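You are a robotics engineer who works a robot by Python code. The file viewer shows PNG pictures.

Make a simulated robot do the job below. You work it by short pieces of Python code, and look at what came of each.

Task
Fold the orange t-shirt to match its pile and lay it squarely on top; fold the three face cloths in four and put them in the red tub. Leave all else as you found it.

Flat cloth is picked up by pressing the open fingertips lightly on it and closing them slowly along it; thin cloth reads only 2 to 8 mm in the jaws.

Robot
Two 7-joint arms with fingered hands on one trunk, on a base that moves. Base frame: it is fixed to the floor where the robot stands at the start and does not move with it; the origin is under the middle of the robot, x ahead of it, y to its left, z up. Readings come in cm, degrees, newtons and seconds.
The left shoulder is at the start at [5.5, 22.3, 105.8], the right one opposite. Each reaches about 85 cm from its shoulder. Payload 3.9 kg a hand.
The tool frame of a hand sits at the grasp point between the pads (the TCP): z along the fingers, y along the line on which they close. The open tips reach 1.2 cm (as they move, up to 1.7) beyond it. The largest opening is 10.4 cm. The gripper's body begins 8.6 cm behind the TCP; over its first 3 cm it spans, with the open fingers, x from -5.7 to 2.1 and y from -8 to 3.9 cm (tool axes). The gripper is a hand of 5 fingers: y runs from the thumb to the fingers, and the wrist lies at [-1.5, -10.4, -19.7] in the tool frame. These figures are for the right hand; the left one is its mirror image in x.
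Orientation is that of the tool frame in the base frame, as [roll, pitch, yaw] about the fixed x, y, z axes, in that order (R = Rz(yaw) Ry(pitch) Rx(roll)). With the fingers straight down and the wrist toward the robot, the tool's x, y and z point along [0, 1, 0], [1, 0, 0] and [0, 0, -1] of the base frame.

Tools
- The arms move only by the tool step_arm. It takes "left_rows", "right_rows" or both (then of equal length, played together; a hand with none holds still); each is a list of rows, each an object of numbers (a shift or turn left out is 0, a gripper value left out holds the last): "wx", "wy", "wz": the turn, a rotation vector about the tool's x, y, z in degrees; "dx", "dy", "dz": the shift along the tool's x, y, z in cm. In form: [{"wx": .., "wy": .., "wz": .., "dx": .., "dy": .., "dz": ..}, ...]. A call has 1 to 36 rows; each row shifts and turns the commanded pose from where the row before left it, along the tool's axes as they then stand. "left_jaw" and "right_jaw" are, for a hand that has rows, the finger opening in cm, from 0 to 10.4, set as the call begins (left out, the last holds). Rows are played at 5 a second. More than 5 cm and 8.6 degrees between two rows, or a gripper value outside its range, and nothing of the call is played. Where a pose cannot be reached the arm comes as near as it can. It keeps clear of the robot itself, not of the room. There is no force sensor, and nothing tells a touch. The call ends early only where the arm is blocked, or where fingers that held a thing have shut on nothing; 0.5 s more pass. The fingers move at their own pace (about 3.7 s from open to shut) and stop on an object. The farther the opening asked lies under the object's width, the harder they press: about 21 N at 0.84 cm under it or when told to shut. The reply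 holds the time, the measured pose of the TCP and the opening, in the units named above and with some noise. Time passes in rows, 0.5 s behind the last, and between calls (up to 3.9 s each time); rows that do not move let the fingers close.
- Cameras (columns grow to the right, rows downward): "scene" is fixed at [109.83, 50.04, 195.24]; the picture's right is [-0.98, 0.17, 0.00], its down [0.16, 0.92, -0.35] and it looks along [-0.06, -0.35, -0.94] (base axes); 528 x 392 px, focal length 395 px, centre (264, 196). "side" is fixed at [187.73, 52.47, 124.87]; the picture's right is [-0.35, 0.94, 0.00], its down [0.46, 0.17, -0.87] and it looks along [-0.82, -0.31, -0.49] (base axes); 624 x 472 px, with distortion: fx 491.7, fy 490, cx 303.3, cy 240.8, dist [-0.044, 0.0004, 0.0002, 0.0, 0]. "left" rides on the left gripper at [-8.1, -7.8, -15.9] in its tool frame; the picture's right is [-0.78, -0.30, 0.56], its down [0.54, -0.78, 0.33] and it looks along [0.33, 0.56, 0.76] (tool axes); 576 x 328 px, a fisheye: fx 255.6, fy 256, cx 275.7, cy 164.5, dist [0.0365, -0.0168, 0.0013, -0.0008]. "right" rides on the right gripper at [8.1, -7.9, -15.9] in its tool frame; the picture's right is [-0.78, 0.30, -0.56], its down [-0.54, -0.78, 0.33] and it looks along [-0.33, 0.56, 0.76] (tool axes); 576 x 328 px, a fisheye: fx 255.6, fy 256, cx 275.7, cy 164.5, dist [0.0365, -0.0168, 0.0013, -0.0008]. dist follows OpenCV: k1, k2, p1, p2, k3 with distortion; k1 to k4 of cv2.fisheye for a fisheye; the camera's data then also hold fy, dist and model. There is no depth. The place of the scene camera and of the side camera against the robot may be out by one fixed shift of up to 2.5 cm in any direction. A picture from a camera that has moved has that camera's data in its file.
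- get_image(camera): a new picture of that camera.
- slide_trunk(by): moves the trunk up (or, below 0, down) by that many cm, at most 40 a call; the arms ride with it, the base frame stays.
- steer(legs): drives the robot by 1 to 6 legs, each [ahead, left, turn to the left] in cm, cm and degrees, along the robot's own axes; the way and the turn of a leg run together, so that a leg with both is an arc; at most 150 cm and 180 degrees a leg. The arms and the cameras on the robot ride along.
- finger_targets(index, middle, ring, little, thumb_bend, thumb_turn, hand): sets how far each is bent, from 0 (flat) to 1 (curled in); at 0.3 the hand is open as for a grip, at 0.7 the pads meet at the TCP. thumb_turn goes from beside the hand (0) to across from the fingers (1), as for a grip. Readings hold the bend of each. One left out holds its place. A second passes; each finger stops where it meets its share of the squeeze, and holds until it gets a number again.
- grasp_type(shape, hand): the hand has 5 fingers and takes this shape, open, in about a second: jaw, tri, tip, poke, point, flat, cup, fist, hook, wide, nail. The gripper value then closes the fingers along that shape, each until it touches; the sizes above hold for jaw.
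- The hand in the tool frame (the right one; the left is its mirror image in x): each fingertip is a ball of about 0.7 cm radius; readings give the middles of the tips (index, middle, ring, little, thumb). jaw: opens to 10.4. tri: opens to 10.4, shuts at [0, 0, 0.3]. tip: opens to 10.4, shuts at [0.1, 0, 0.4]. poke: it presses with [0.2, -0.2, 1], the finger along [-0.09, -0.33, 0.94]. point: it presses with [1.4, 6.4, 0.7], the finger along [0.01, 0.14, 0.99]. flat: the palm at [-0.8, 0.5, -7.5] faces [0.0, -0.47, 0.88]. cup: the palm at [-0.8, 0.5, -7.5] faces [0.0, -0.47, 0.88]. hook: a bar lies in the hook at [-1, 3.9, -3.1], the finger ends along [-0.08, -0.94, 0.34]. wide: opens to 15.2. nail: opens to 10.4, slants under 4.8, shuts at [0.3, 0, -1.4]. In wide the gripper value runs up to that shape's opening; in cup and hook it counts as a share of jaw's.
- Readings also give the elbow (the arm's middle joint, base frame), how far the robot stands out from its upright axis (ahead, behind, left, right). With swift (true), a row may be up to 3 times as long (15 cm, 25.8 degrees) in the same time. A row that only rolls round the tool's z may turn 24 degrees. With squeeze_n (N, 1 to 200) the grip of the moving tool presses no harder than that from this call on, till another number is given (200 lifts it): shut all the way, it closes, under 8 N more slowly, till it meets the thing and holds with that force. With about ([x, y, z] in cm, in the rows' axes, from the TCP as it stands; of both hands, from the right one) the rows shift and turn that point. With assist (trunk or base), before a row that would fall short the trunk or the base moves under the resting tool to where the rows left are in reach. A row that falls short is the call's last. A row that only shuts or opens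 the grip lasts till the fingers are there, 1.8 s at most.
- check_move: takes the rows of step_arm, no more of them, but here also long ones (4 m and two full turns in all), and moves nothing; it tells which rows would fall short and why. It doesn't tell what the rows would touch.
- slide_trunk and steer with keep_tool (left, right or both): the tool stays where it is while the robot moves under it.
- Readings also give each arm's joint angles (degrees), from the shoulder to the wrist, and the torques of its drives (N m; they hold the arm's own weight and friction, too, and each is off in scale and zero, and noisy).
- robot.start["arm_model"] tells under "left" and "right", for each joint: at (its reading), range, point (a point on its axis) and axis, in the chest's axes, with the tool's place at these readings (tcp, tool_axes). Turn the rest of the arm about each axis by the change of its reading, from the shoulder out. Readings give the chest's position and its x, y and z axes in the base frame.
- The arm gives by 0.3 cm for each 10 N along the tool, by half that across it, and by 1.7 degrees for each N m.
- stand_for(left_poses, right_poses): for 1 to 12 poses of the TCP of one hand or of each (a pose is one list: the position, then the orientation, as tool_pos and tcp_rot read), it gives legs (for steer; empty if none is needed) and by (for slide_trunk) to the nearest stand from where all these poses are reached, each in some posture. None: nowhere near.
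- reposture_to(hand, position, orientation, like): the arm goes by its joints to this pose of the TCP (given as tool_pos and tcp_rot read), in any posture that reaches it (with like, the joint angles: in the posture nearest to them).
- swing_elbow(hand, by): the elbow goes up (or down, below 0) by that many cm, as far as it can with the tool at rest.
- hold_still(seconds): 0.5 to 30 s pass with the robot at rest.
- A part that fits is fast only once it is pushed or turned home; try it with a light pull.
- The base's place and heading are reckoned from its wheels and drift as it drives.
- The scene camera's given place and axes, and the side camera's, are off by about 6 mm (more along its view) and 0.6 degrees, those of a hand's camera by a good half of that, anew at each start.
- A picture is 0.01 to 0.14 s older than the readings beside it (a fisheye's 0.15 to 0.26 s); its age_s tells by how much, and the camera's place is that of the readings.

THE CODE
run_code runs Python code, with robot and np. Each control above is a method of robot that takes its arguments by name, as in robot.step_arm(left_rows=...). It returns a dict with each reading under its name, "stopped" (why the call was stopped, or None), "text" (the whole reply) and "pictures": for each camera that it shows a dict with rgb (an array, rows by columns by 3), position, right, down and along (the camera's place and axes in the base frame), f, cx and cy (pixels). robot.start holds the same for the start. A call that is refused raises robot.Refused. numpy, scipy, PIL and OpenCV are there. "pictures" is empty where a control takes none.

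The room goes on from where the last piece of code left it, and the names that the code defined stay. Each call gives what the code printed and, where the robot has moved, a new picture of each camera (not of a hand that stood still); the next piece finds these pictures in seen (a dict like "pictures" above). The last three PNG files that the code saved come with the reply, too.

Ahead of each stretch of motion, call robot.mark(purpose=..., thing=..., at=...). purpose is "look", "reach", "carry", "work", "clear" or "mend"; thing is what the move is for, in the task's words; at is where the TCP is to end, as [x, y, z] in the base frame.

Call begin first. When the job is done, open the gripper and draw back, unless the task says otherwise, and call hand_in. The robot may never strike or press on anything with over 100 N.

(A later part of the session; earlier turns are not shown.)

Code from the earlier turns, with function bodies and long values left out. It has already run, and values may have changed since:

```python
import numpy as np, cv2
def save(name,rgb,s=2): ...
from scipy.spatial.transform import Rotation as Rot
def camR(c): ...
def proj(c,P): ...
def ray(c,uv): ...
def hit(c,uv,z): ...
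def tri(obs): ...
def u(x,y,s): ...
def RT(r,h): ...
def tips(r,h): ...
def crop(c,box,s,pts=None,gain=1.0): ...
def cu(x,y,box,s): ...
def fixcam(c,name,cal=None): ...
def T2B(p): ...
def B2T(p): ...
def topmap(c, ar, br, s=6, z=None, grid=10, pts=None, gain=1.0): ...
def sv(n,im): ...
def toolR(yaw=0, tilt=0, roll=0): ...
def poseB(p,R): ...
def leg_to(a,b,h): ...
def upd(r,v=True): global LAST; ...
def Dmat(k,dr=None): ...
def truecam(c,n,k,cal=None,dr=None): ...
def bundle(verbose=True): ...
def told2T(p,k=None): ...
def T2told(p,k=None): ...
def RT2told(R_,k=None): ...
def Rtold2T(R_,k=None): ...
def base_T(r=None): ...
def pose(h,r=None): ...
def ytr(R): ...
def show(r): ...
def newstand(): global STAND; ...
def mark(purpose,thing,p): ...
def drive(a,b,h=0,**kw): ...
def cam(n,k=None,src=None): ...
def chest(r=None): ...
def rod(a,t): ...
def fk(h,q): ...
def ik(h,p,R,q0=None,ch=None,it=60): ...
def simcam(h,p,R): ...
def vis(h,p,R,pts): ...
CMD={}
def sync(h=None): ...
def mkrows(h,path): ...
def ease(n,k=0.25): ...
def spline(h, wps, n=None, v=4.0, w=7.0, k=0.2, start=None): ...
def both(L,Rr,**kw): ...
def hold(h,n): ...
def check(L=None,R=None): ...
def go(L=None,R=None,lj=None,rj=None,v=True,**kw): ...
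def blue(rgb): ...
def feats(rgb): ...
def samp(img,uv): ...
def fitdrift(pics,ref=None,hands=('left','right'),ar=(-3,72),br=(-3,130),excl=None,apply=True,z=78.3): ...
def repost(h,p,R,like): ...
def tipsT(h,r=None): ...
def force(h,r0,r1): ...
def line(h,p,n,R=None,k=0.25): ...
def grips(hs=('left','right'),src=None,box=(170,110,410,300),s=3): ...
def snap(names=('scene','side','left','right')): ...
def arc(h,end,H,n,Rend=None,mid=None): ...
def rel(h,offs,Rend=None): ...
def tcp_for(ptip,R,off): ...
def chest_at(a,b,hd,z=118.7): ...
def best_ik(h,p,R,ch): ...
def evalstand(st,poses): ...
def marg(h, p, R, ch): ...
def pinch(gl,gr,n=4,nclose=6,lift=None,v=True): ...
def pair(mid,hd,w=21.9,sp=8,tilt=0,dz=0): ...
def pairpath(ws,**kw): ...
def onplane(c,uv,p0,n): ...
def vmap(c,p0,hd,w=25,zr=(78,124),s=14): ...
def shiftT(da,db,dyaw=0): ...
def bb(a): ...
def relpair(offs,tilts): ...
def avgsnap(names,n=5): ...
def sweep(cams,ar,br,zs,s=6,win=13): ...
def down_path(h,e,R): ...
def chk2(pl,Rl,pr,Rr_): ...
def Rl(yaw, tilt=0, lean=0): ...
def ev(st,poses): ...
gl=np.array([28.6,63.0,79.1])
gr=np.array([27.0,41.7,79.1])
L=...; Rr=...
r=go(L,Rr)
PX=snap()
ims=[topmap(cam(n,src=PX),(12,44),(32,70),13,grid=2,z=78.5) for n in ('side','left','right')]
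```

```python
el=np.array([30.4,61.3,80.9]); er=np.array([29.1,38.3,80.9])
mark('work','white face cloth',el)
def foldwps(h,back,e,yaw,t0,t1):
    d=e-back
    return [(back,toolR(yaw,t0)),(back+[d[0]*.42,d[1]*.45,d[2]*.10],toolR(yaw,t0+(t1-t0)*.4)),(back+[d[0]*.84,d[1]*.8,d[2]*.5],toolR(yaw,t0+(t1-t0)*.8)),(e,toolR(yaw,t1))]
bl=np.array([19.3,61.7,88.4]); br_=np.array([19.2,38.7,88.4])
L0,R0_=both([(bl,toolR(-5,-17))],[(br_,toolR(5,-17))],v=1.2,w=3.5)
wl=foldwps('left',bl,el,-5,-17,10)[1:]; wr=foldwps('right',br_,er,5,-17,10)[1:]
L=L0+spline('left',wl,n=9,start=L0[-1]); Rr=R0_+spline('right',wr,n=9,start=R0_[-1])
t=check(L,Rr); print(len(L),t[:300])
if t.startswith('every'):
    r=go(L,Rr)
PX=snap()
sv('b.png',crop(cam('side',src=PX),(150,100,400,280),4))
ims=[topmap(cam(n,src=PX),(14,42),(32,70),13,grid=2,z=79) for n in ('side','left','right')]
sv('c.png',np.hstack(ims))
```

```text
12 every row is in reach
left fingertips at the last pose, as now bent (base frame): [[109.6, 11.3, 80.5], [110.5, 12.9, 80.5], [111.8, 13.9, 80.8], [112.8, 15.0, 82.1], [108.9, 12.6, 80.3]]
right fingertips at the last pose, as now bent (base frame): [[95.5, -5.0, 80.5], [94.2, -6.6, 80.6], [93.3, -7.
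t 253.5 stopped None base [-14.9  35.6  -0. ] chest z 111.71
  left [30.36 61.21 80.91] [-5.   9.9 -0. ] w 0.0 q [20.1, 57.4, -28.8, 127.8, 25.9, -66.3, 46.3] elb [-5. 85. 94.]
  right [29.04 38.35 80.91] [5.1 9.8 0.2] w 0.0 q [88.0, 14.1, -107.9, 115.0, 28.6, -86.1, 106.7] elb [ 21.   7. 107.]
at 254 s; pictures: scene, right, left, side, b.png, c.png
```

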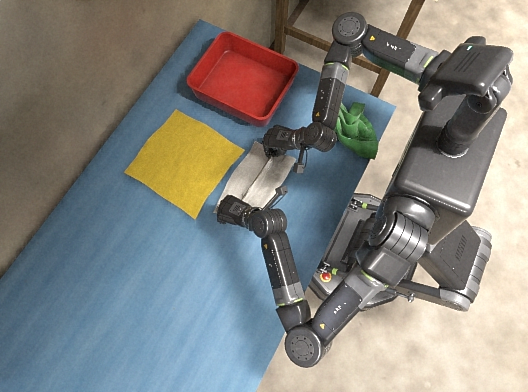

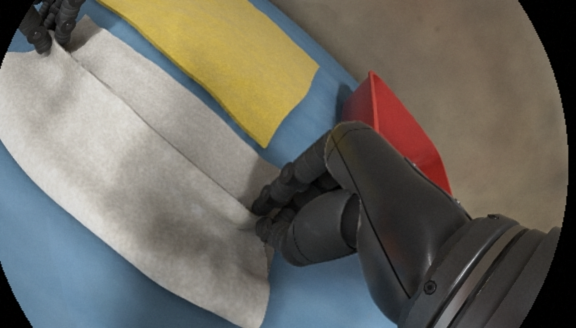

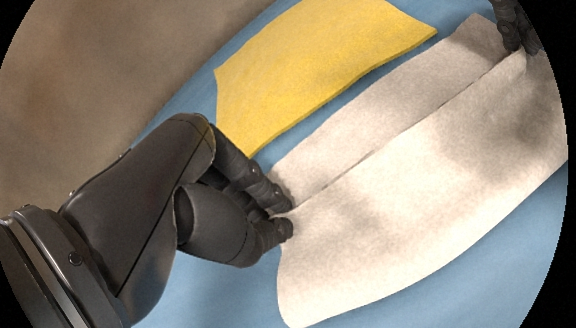

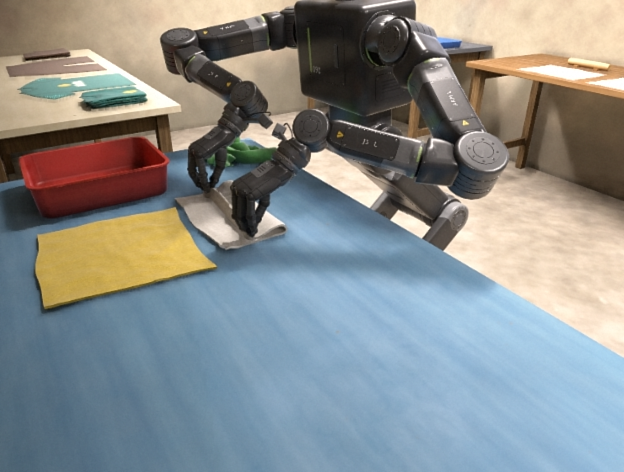

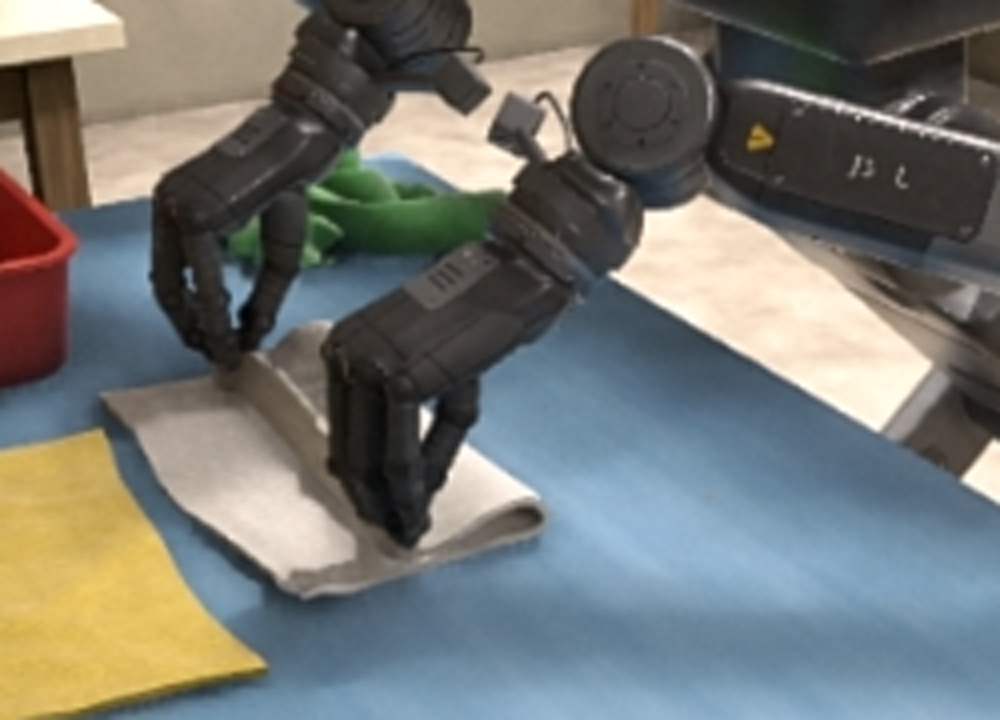

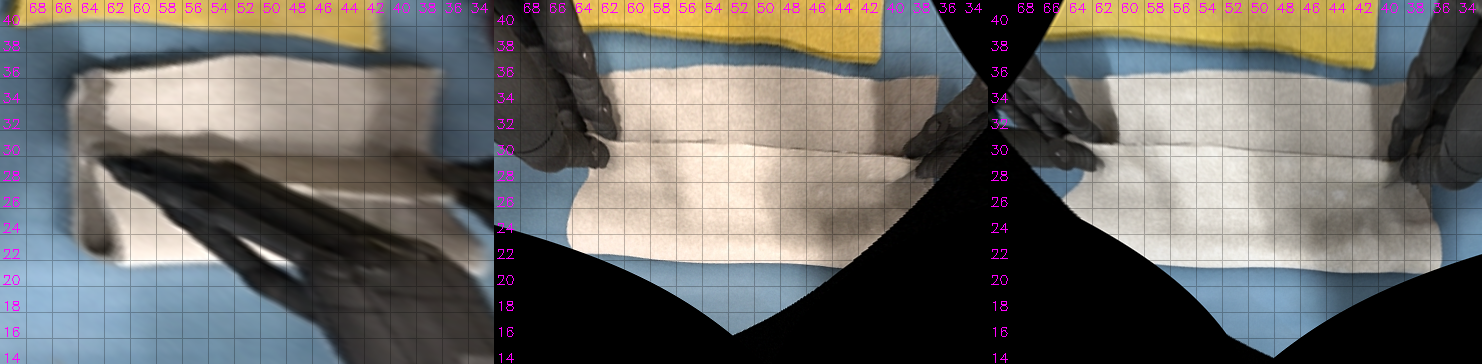

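```python
def tailwps(h,yaw,b,aedge):
    return [(np.array([aedge-3.4,b,82.2]),toolR(yaw,11)),(np.array([aedge-1.5,b,81.9]),toolR(yaw,13)),(np.array([aedge-1.9,b,80.9]),toolR(yaw,14)),(np.array([aedge-4.4,b,80.3]),toolR(yaw,15))]
mark('work','white face cloth',[32,61.4,80.3])
L,Rr=both(tailwps('left',-5,61.4,36.4),tailwps('right',5,38.5,36.0),v=1.3)
t=check(L,Rr); print(len(L),t[:100])
r=go(L,Rr)
PX=snap()
sv('a.png',crop(cam('side',src=PX),(150,140,350,280),4))
mark('clear','white face cloth',[32,61.4,86])
offs=[(0,0,0),(0,0,0.1),(0,0,0.6),(0,0,1.9),(-0.2,0,3.8),(-0.5,0,5.5)]
r=go(rel('left',offs,toolR(-12,6)),rel('right',offs,toolR(12,6)),3.6,3.6)
PX=avgsnap(('scene','side','left','right'),3)
sv('b.png',crop(cam('side',src=PX),(150,140,350,280),4))
ims=[topmap(cam(n,src=PX),(14,42),(32,70),13,grid=2,z=79) for n in ('side','left','right')]
sv('c.png',np.hstack(ims))
```

```text
9 every row is in reach
left fingertips at the last pose, as now bent (base frame): [[111.0, 10.3, 79.
t 255.9 stopped None base [-14.9  35.6  -0. ] chest z 111.75
  left [31.97 61.32 80.35] [-4.9 15.1  0. ] w 0.0 q [17.4, 56.3, -28.5, 125.8, 19.4, -60.1, 47.7] elb [-5. 84. 93.]
  right [31.67 38.45 80.31] [ 5.  15.   0.2] w 0.0 q [86.5, 13.9, -109.5, 111.6, 21.6, -84.6, 107.0] elb [ 20.   7. 106.]
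t 259.1 stopped None base [-14.9  35.6  -0. ] chest z 111.7
  left [31.64 61.21 85.72] [-12.1   5.8   0. ] w 3.61 q [32.5, 59.5, -29.3, 125.3, 43.9, -70.8, 35.5] elb [-2. 85. 97.]
  right [31.12 38.45 85.72] [11.9  6.1  0.2] w 3.66 q [94.4, 18.0, -102.6, 113.9, 39.8, -77.8, 94.1] elb [ 20.   5. 110.]
at 259 s; pictures: scene, right, left, side, a.png, b.png, c.png
```

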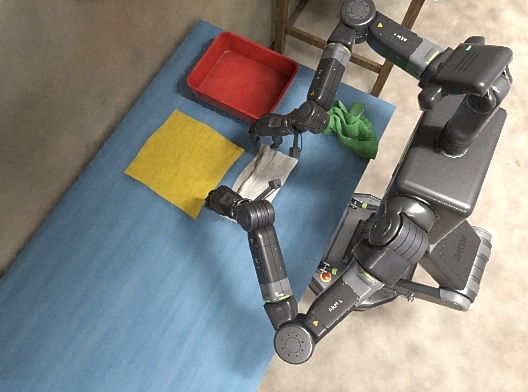

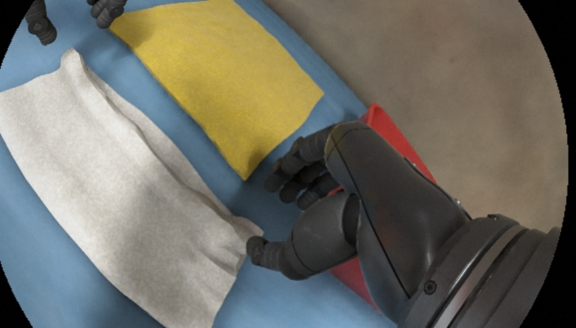

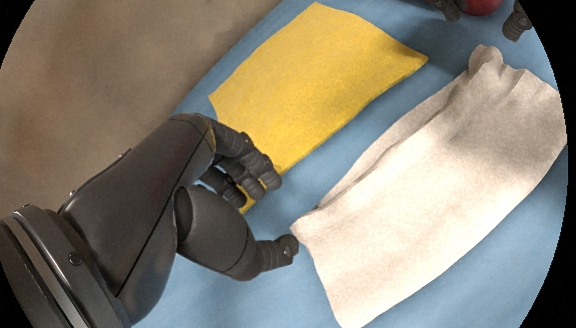

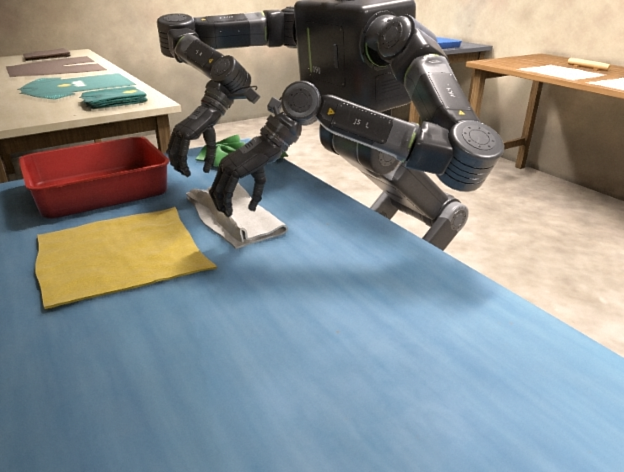

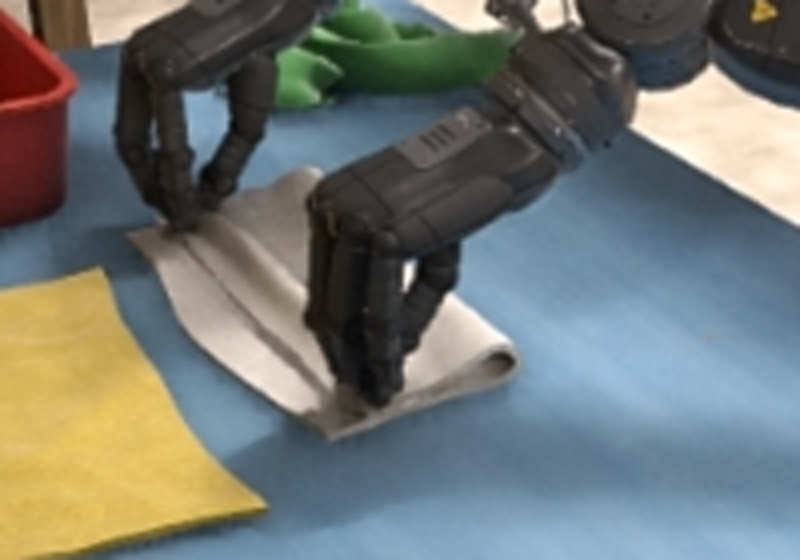

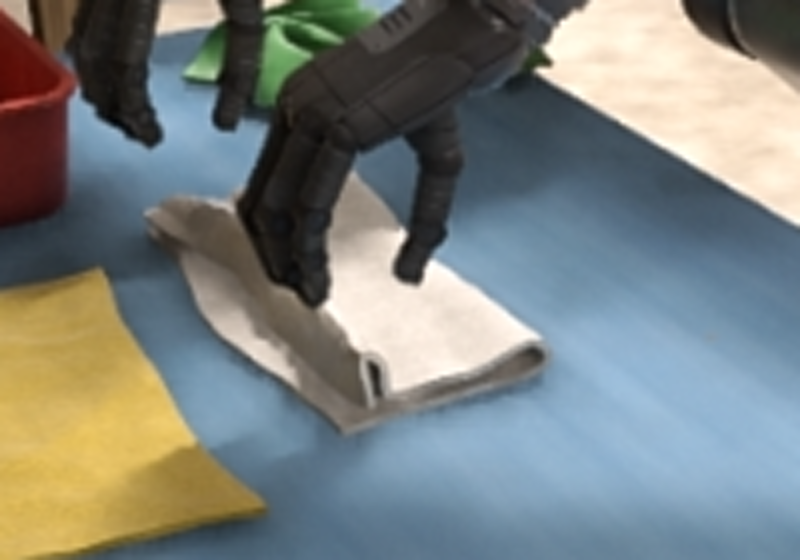

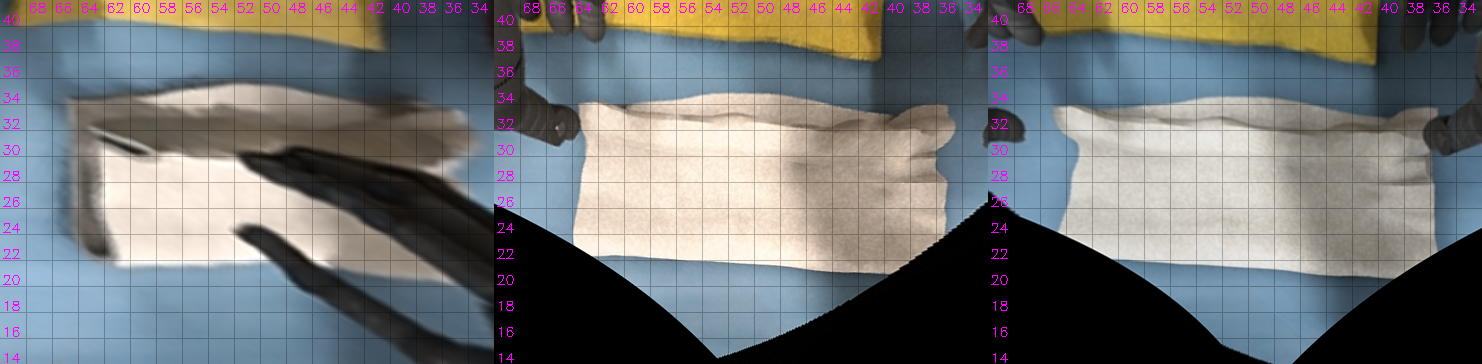

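```python
gl=np.array([32.2,60.8,80.5]); gr=np.array([31.6,39.2,80.5])
mark('mend','white face cloth',gl)
L,Rr=both([(gl,toolR(-8,6))],[(gr,toolR(8,6))],v=1.8)
r=go(L,Rr,3.0,3.0,v=False)
r=go(hold('left',3),hold('right',3),0,0,v=False); print(r['left_fingertips'],r['right_fingertips'])
L,Rr=both([(gl+[-0.4,0.2,1.6],toolR(-8,12)),(gl+[-1.0,0.3,3.0],toolR(-8,22))],[(gr+[-0.4,-0.2,1.6],toolR(8,12)),(gr+[-1.0,-0.3,3.0],toolR(8,22))],v=1.5,w=5)
print(check(L,Rr)[:50])
r=go(L,Rr)
PX=snap()
sv('a.png',crop(cam('side',src=PX),(150,140,350,280),4))
offs=[(0,0,0),(0,0,0.3),(0,0,1.2),(-0.2,0,2.4)]
r=go(rel('left',offs,toolR(-14,14)),rel('right',offs,toolR(14,14)),6,6)
PX=avgsnap(('scene','side','left','right'),3)
sv('b.png',crop(cam('side',src=PX),(150,140,350,280),4))
ims=[topmap(cam(n,src=PX),(14,42),(32,70),13,grid=2,z=79) for n in ('side','left','right')]
sv('c.png',np.hstack(ims))
```

```text
[[-0.72, 0.51, 0.57], [1.36, 0.38, 0.37], [2.85, 0.03, 0.05], [4.35, 0.17, -1.19], [-0.03, -1.05, 0.47]] [[0.59, 0.44, 0.5], [-1.19, -0.27, 0.26], [-2.84, -0.01, 0.15], [-4.22, 0.08, -1.34], [0.03, -0.74, 0.3]]
every row is in reach
left fingertips at the last 
t 263.9 stopped None base [-14.9  35.6  -0. ] chest z 111.73
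  left [31.27 60.95 83.47] [-8.1 21.7 -0.1] w 0.0 q [13.2, 60.9, -25.3, 130.8, 16.1, -53.9, 50.9] elb [-7. 86. 95.]
  right [30.61 38.8  83.48] [ 8.1 22.1 -0.2] w 0.0 q [89.2, 13.8, -111.3, 117.9, 15.7, -89.2, 109.3] elb [ 21.   7. 107.]
t 266.2 stopped None base [-14.9  35.6  -0. ] chest z 111.73
  left [31.03 60.96 85.8 ] [-14.   13.9  -0.1] w 5.98 q [24.8, 65.2, -28.2, 129.4, 37.1, -57.9, 40.3] elb [-5. 87. 98.]
  right [30.43 38.85 85.86] [14.  14.   0.1] w 6.26 q [93.8, 18.1, -106.1, 118.8, 28.5, -79.6, 99.7] elb [ 20.   5. 110.]
at 266 s; pictures: scene, right, left, side, a.png, b.png, c.png
```

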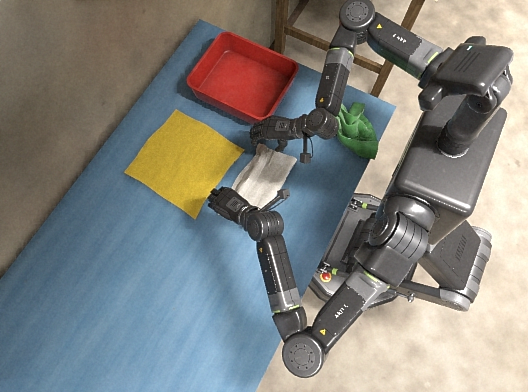

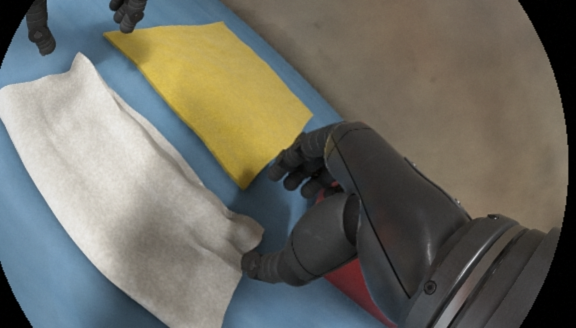

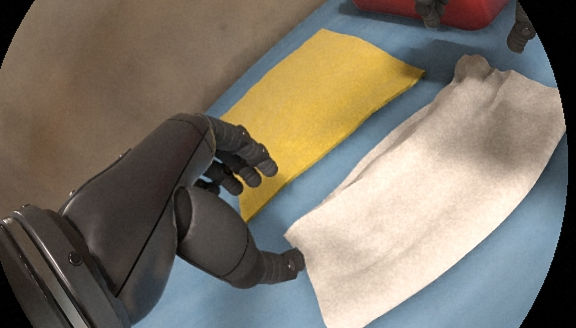

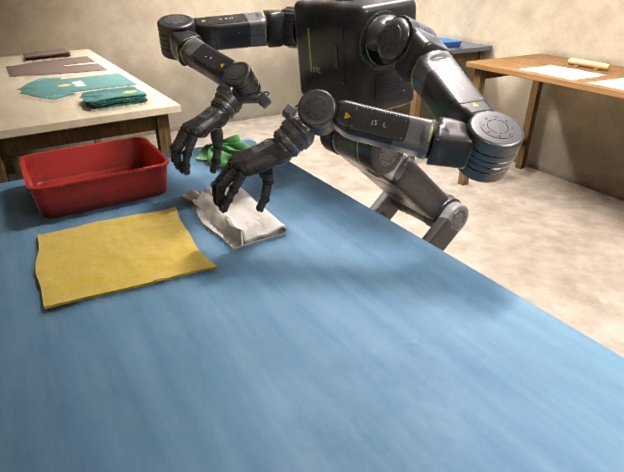

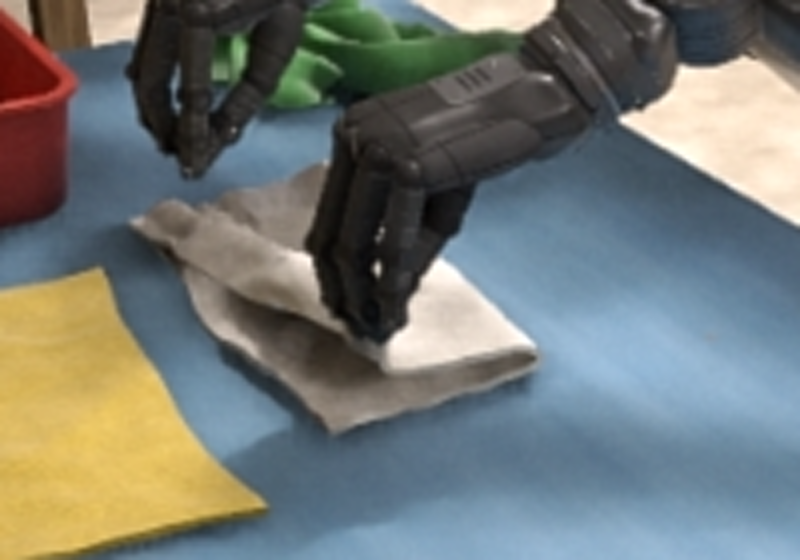

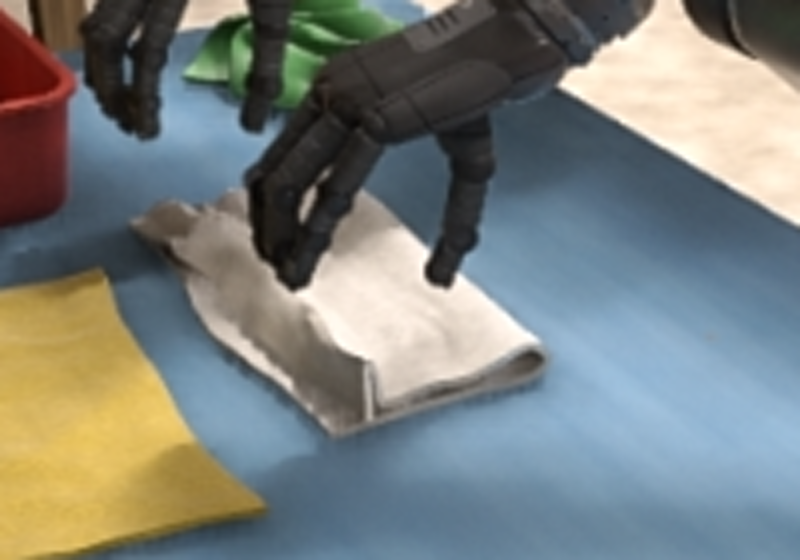

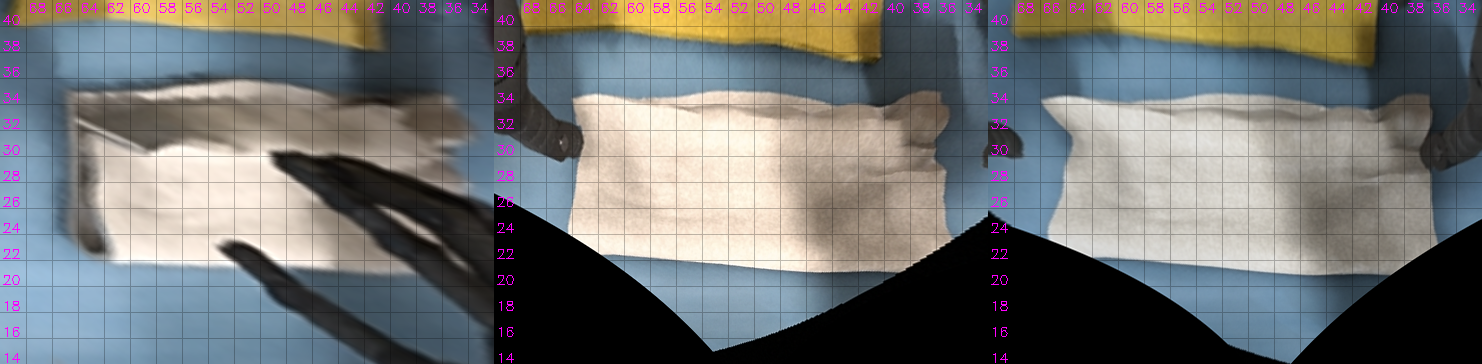

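```python
from scipy.spatial.distance import cdist
def handmodel(h,w):
    S=[]
    def cap(p,q,r0,r1=None,n=6):
        r1=r0 if r1 is None else r1
        for t in np.linspace(0,1,n): S.append(np.r_[np.array(p)*(1-t)+np.array(q)*t,r0*(1-t)+r1*t])
    yb=3.1+3.3*w/10.4
    for x,xk,zt in((0.6,1.2,.3),(-1.1,-.8,.4),(-2.8,-2.8,0),(-4.3,-4.7,-1.3)):
        cap((x,w/2+.7,zt),((x+xk)/2,yb,-4),.8,1.0); cap(((x+xk)/2,yb,-4),(xk,2.6,-8.8),1.0,1.15)
    for x in(0.5,-1.8,-4.1): cap((x,2.2,-9.3),(x,-4,-12.8),1.65,1.9)
    cap((0,-w/2-.7,.3),(0.3,-w/4-3.4,-5),.8,1.3); cap((0.3,-w/4-3.4,-5),(0,-5.2,-10.5),1.3,2.4)
    cap((-1.5,-5.5,-14),(-1.5,-10.4,-19.7),4.0,5.0,4)
    cap((8.4,-8.4,-16.6),(8.4,-8.4,-16.6),2.5,n=1); cap((8,-8.4,-17),(1.5,-9,-19),1.0)
    S=np.array(S)
    if h=='left': S[:,0]*=-1
    return S
def gap(pl,Rl_,pr,Rr_,wl,wr):
    A=handmodel('left',wl); B=handmodel('right',wr)
    return (cdist(A[:,:3]@Rl_.T+pl,B[:,:3]@Rr_.T+pr)-A[:,3:4]-B[:,3][None]).min()
def gaps(L,Rr,wl,wr): return [round(float(gap(l[0],l[1],r[0],r[1],wl,wr)),1) for l,r in zip(L,Rr)]
print('now',gap(*CMD['left'],*CMD['right'],6,6))
gl=np.array([23.0,50.2,79.15]); gr=np.array([32.8,49.6,79.15]); RL=Rl(-93,0,5); RR=Rl(87,0,0)
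L,Rr=both([(np.array([25,59,86.]),Rl(-55,6,2)),(np.array([22.4,54,84.8]),Rl(-86,0,5)),(gl+[0,0,3.3],RL)],[(np.array([33,41,86.]),Rl(50,6)),(np.array([33.4,46,84.8]),Rl(81,0)),(gr+[0,0,3.3],RR)],w=8.0,k=0.15)
t=check(L,Rr); print(len(L),t[:200]); G=gaps(L,Rr,6,6); print(G)
if t.startswith('every') and min(G)>1.2:
    mark('reach','white face cloth',gr)
    r=go(L,Rr)
    PX=snap()
    tp=np.vstack([tipsT('left'),tipsT('right')])
    ims=[topmap(cam(n,src=PX),(14,42),(32,70),13,grid=2,z=79,pts=tp) for n in ('side','left','right')]
    sv('c.png',np.hstack(ims)); sv('b.png',crop(cam('side',src=PX),(130,60,370,280),4))
```

```text
now 6.800925795344828
13 every row is in reach
left fingertips at the last pose, as now bent (base frame): [[94.4, 5.1, 81.9], [95.7, 4.0, 82.1], [96.9, 2.9, 82.6], [97.7, 1.9, 83.9], [99.7, 10.4, 82.1]]
right fingertips at t
[8.0, 10.3, 12.9, 12.9, 11.9, 11.0, 10.0, 8.0, 6.0, 4.5, 4.1, 3.3, 2.7]
t 269.3 stopped None base [-14.9  35.6  -0. ] chest z 111.85
  left [23.   50.   82.36] [-92.8  -0.    4.8] w 5.98 q [44.4, 51.8, -45.2, 118.4, 85.8, -73.0, -43.5] elb [ 3. 82. 96.]
  right [32.78 49.5  82.41] [86.9 -0.   0. ] w 6.26 q [93.7, 4.5, -105.4, 74.3, 109.0, -40.0, -26.6] elb [ 21.  12. 110.]
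at 269 s; pictures: scene, right, left, side, c.png, b.png
```

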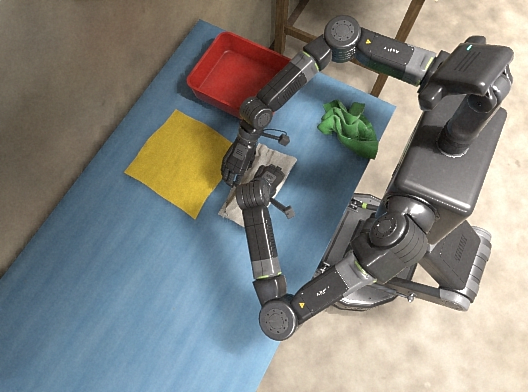

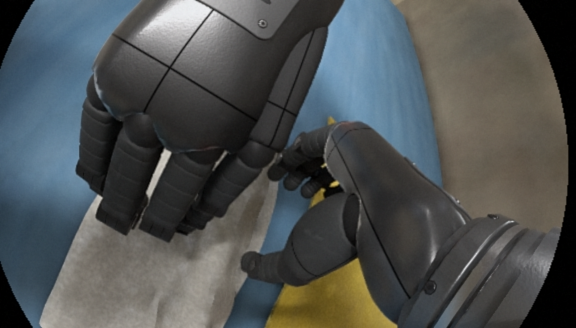

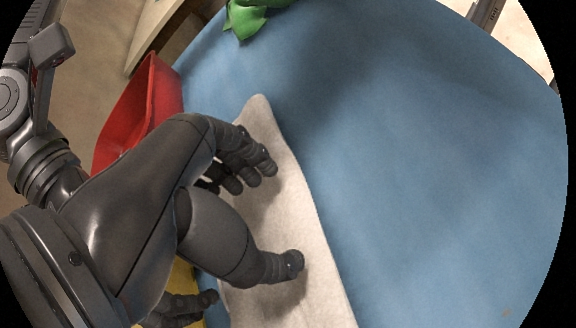

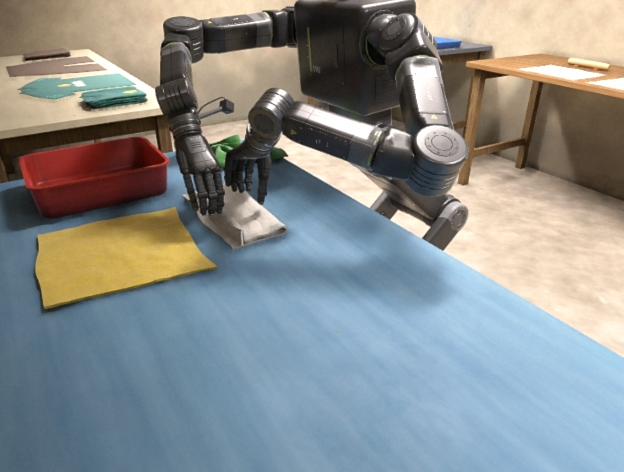

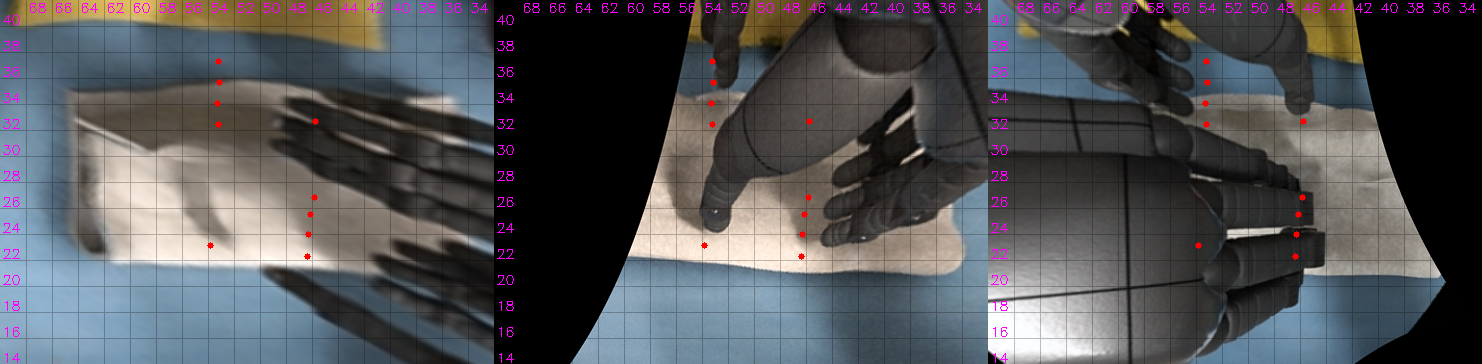

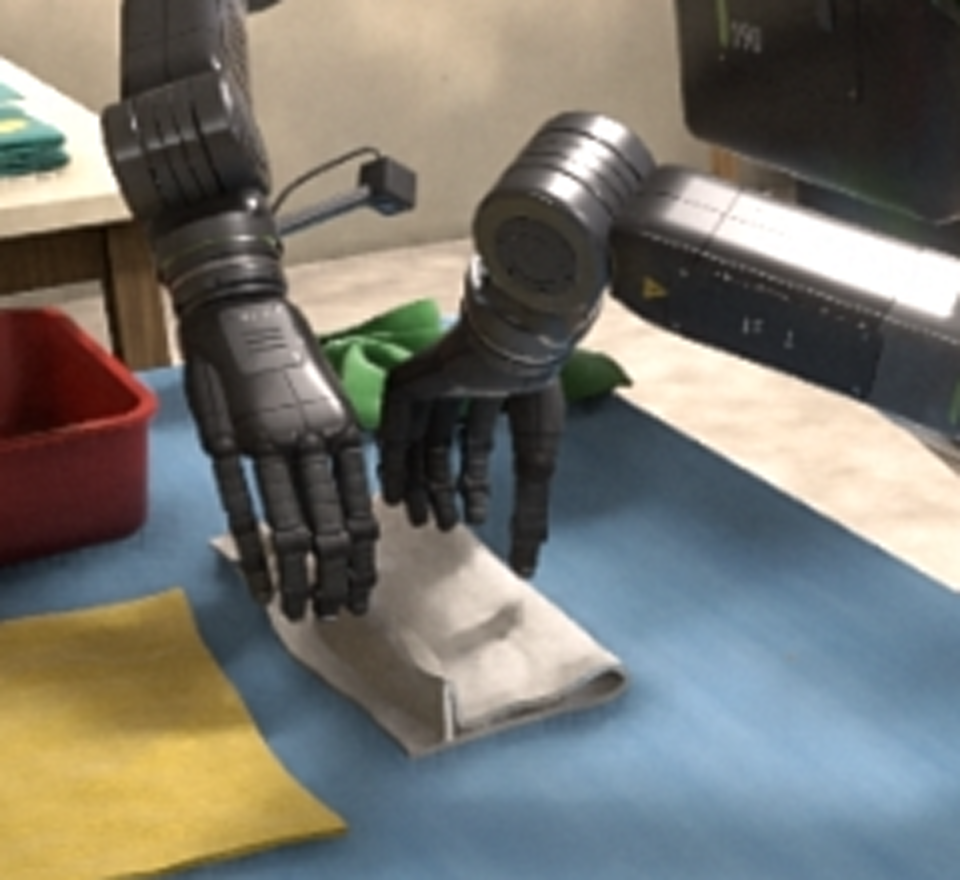

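```python
gl=np.array([22.85,50.2,79.15]); gr=np.array([32.55,49.65,79.15])
r=pinch(gl,gr,n=3,nclose=5)
PX=snap()
sv('b.png',crop(cam('side',src=PX),(150,120,350,280),5))
sv('a.png',np.hstack([crop(cam(h,src=PX),(130,60,410,328),3,gain=0.8) for h in ('left','right')]))
```

```text
off left [ 0.07 -0.24  0.46]
  off right [ 0.04 -0.04  0.45]
left press [ 0.07 -0.24  0.46] [[22.2, 46.42, 79.2], [23.86, 46.22, 79.37], [23.05, 53.8, 79.25]]
right press [ 0.04 -0.04  0.45] [[32.17, 53.14, 79.24], [33.94, 53.07, 79.23], [32.4, 46.08, 79.3]]
  off left [-0.01 -0.24  0.46]
  off right [-0.08  0.07  0.42]
left shut 0.0 [[-0.7, 0.17, 0.4], [1.35, 0.0, 0.37], [2.81, -0.03, 0.0], [4.18, 0.27, -1.26], [0.22, -1.75, 0.34]]
right shut 1.17 [[0.55, 1.53, 0.4], [-1.07, 1.26, 0.38], [-2.75, 0.72, 0.1], [-4.29, 0.94, -1.21], [0.16, -0.54, -0.05]]
at 275 s; pictures: scene, right, left, side, b.png, a.png
```

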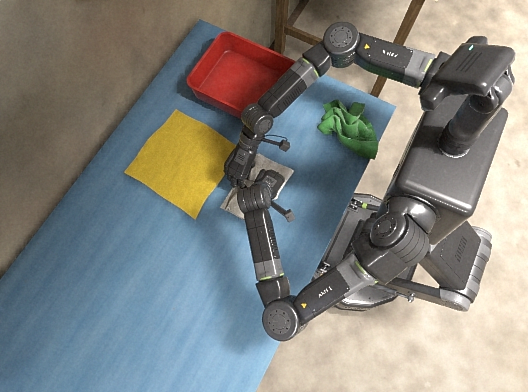

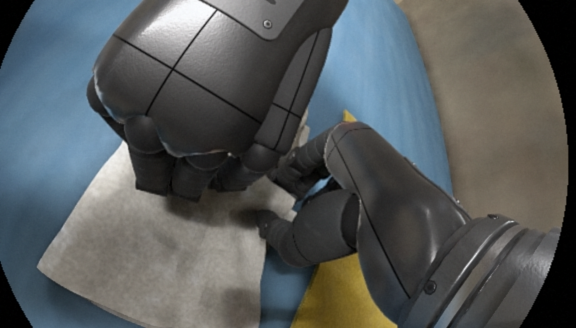

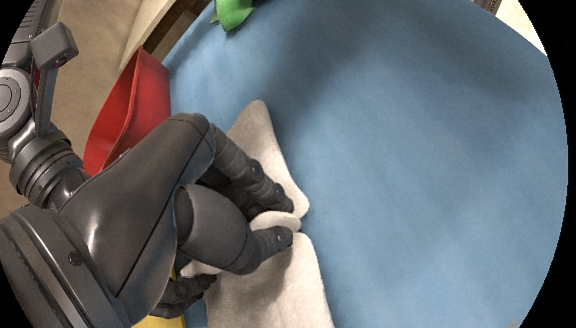

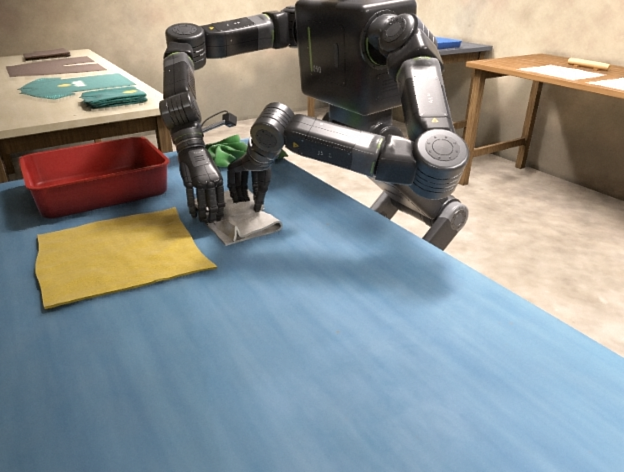

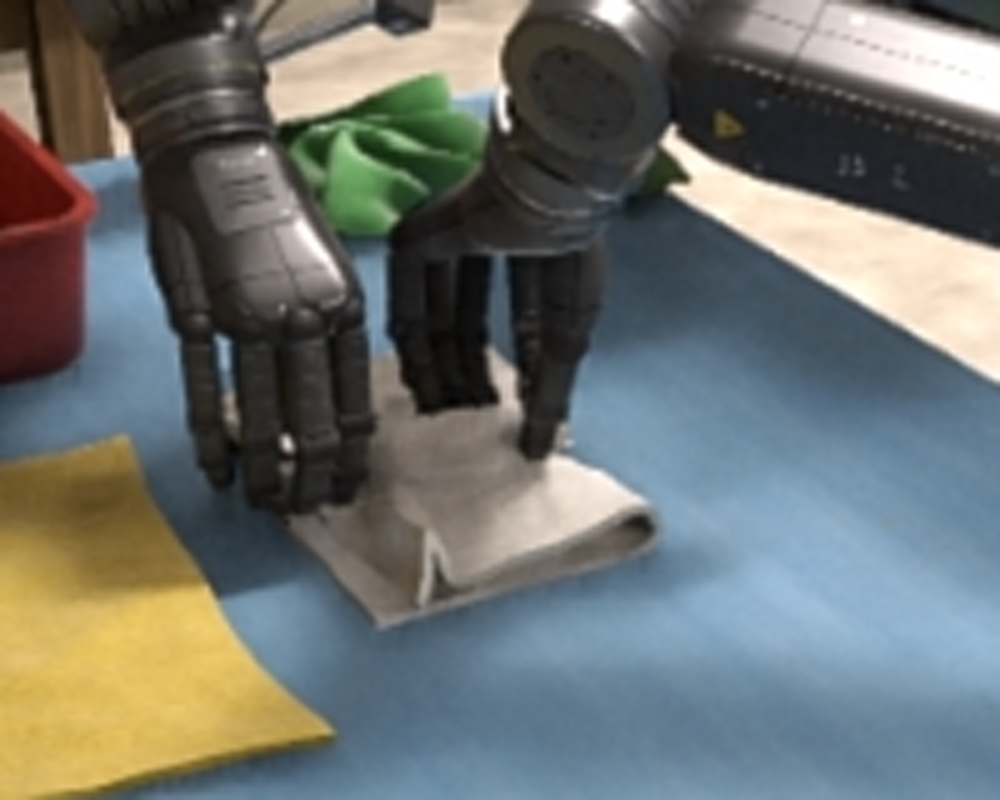

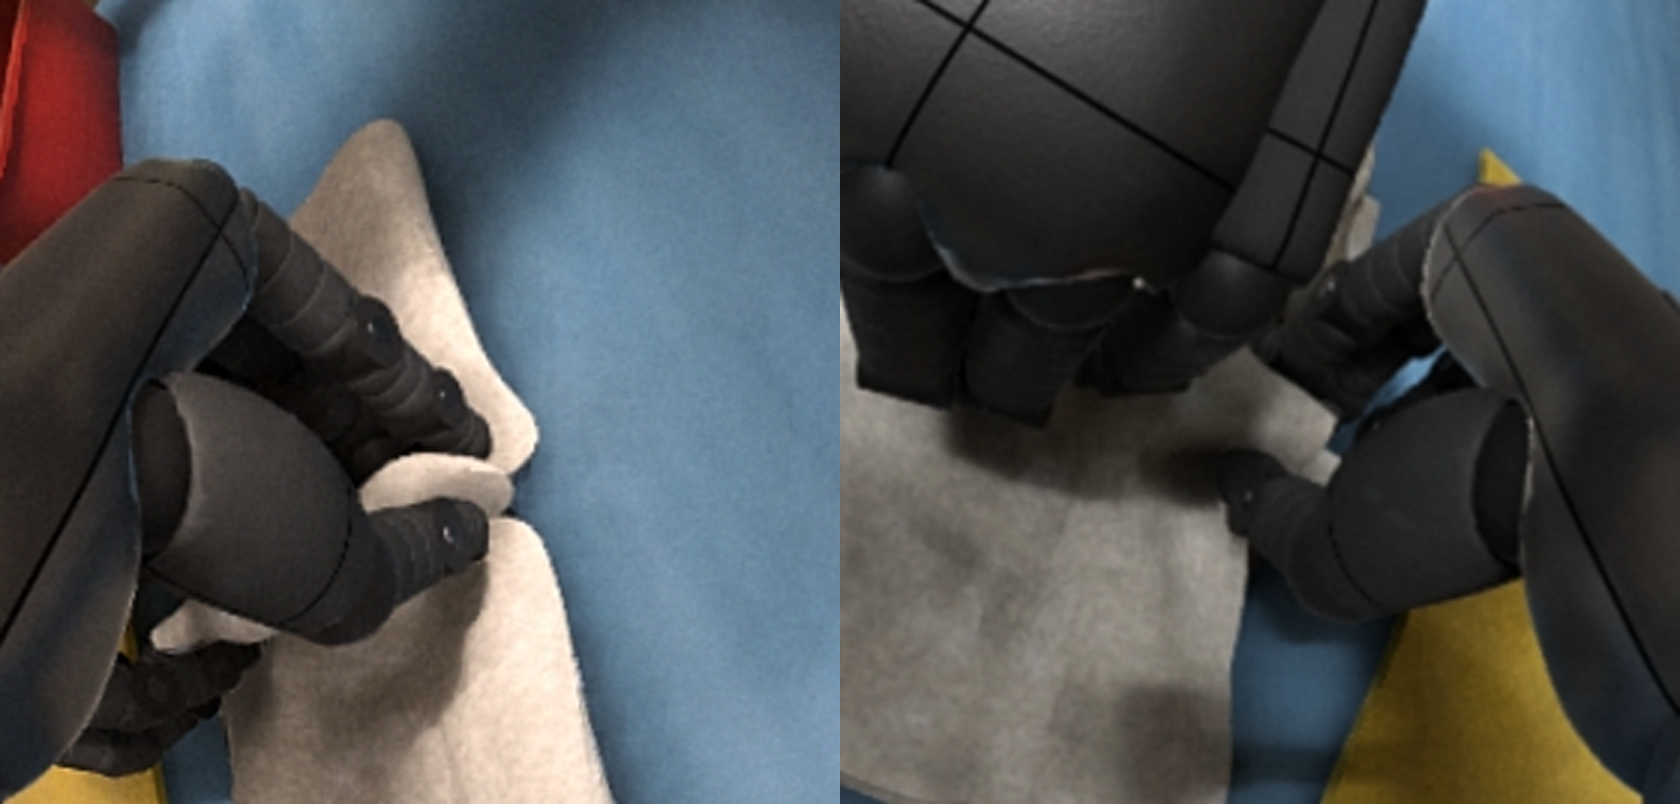

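```python
mark('work','white face cloth',[36,46,93])
def stag(midp,d=9.9,hd=0,lean=(5,0),tilt=(0,0)):
    # near (left) and far (right) hand on a ridge along a; hd turns the pair
    u=np.array([np.cos(np.radians(hd)),np.sin(np.radians(hd)),0]); m=np.asarray(midp,float); Rz=Rot.from_euler('z',hd,degrees=True).as_matrix()
    return (m-u*d/2,Rz@Rl(-90,tilt[0],lean[0])),(m+u*d/2,Rz@Rl(90,tilt[1],lean[1]))
def stagpath(ws,**kw):
    ps=[stag(*w) for w in ws]; return both([p[0] for p in ps],[p[1] for p in ps],**kw)
L,Rr=stagpath([((27.7,49.9,84),9.8,-3,(6,1)),((28.5,49.3,90),9.9,-3,(8,3)),((31.5,47,93.3),9.9,-2,(10,6))],v=2.8)
t=check(L,Rr); print(len(L),t[:100],gaps(L,Rr,.5,1))
r=go(L,Rr)
PX=snap()
sv('b.png',crop(cam('side',src=PX),(150,100,350,260),5))
sv('a.png',np.hstack([crop(cam(h,src=PX),(130,60,410,328),3,gain=0.8) for h in ('left','right')]))
```

```text
7 every row is in reach
left fingertips at the last pose, as now bent (base frame): [[97.7, 3.3, 92.7] [2.6, 2.7, 2.7, 2.7, 2.7, 2.5, 2.5]
t 276.7 stopped None base [-14.9  35.6  -0. ] chest z 111.74
  left [26.61 47.01 93.25] [-91.9   0.1   9.8] w 0.0 q [60.7, 44.5, -42.8, 117.6, 88.5, -82.6, -33.3] elb [10. 79. 99.]
  right [36.41 46.76 93.25] [88.   0.1 -5.9] w 1.15 q [104.4, 9.1, -100.7, 76.1, 113.1, -47.3, -29.9] elb [ 21.  10. 116.]
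at 278 s; pictures: scene, right, left, side, b.png, a.png
```

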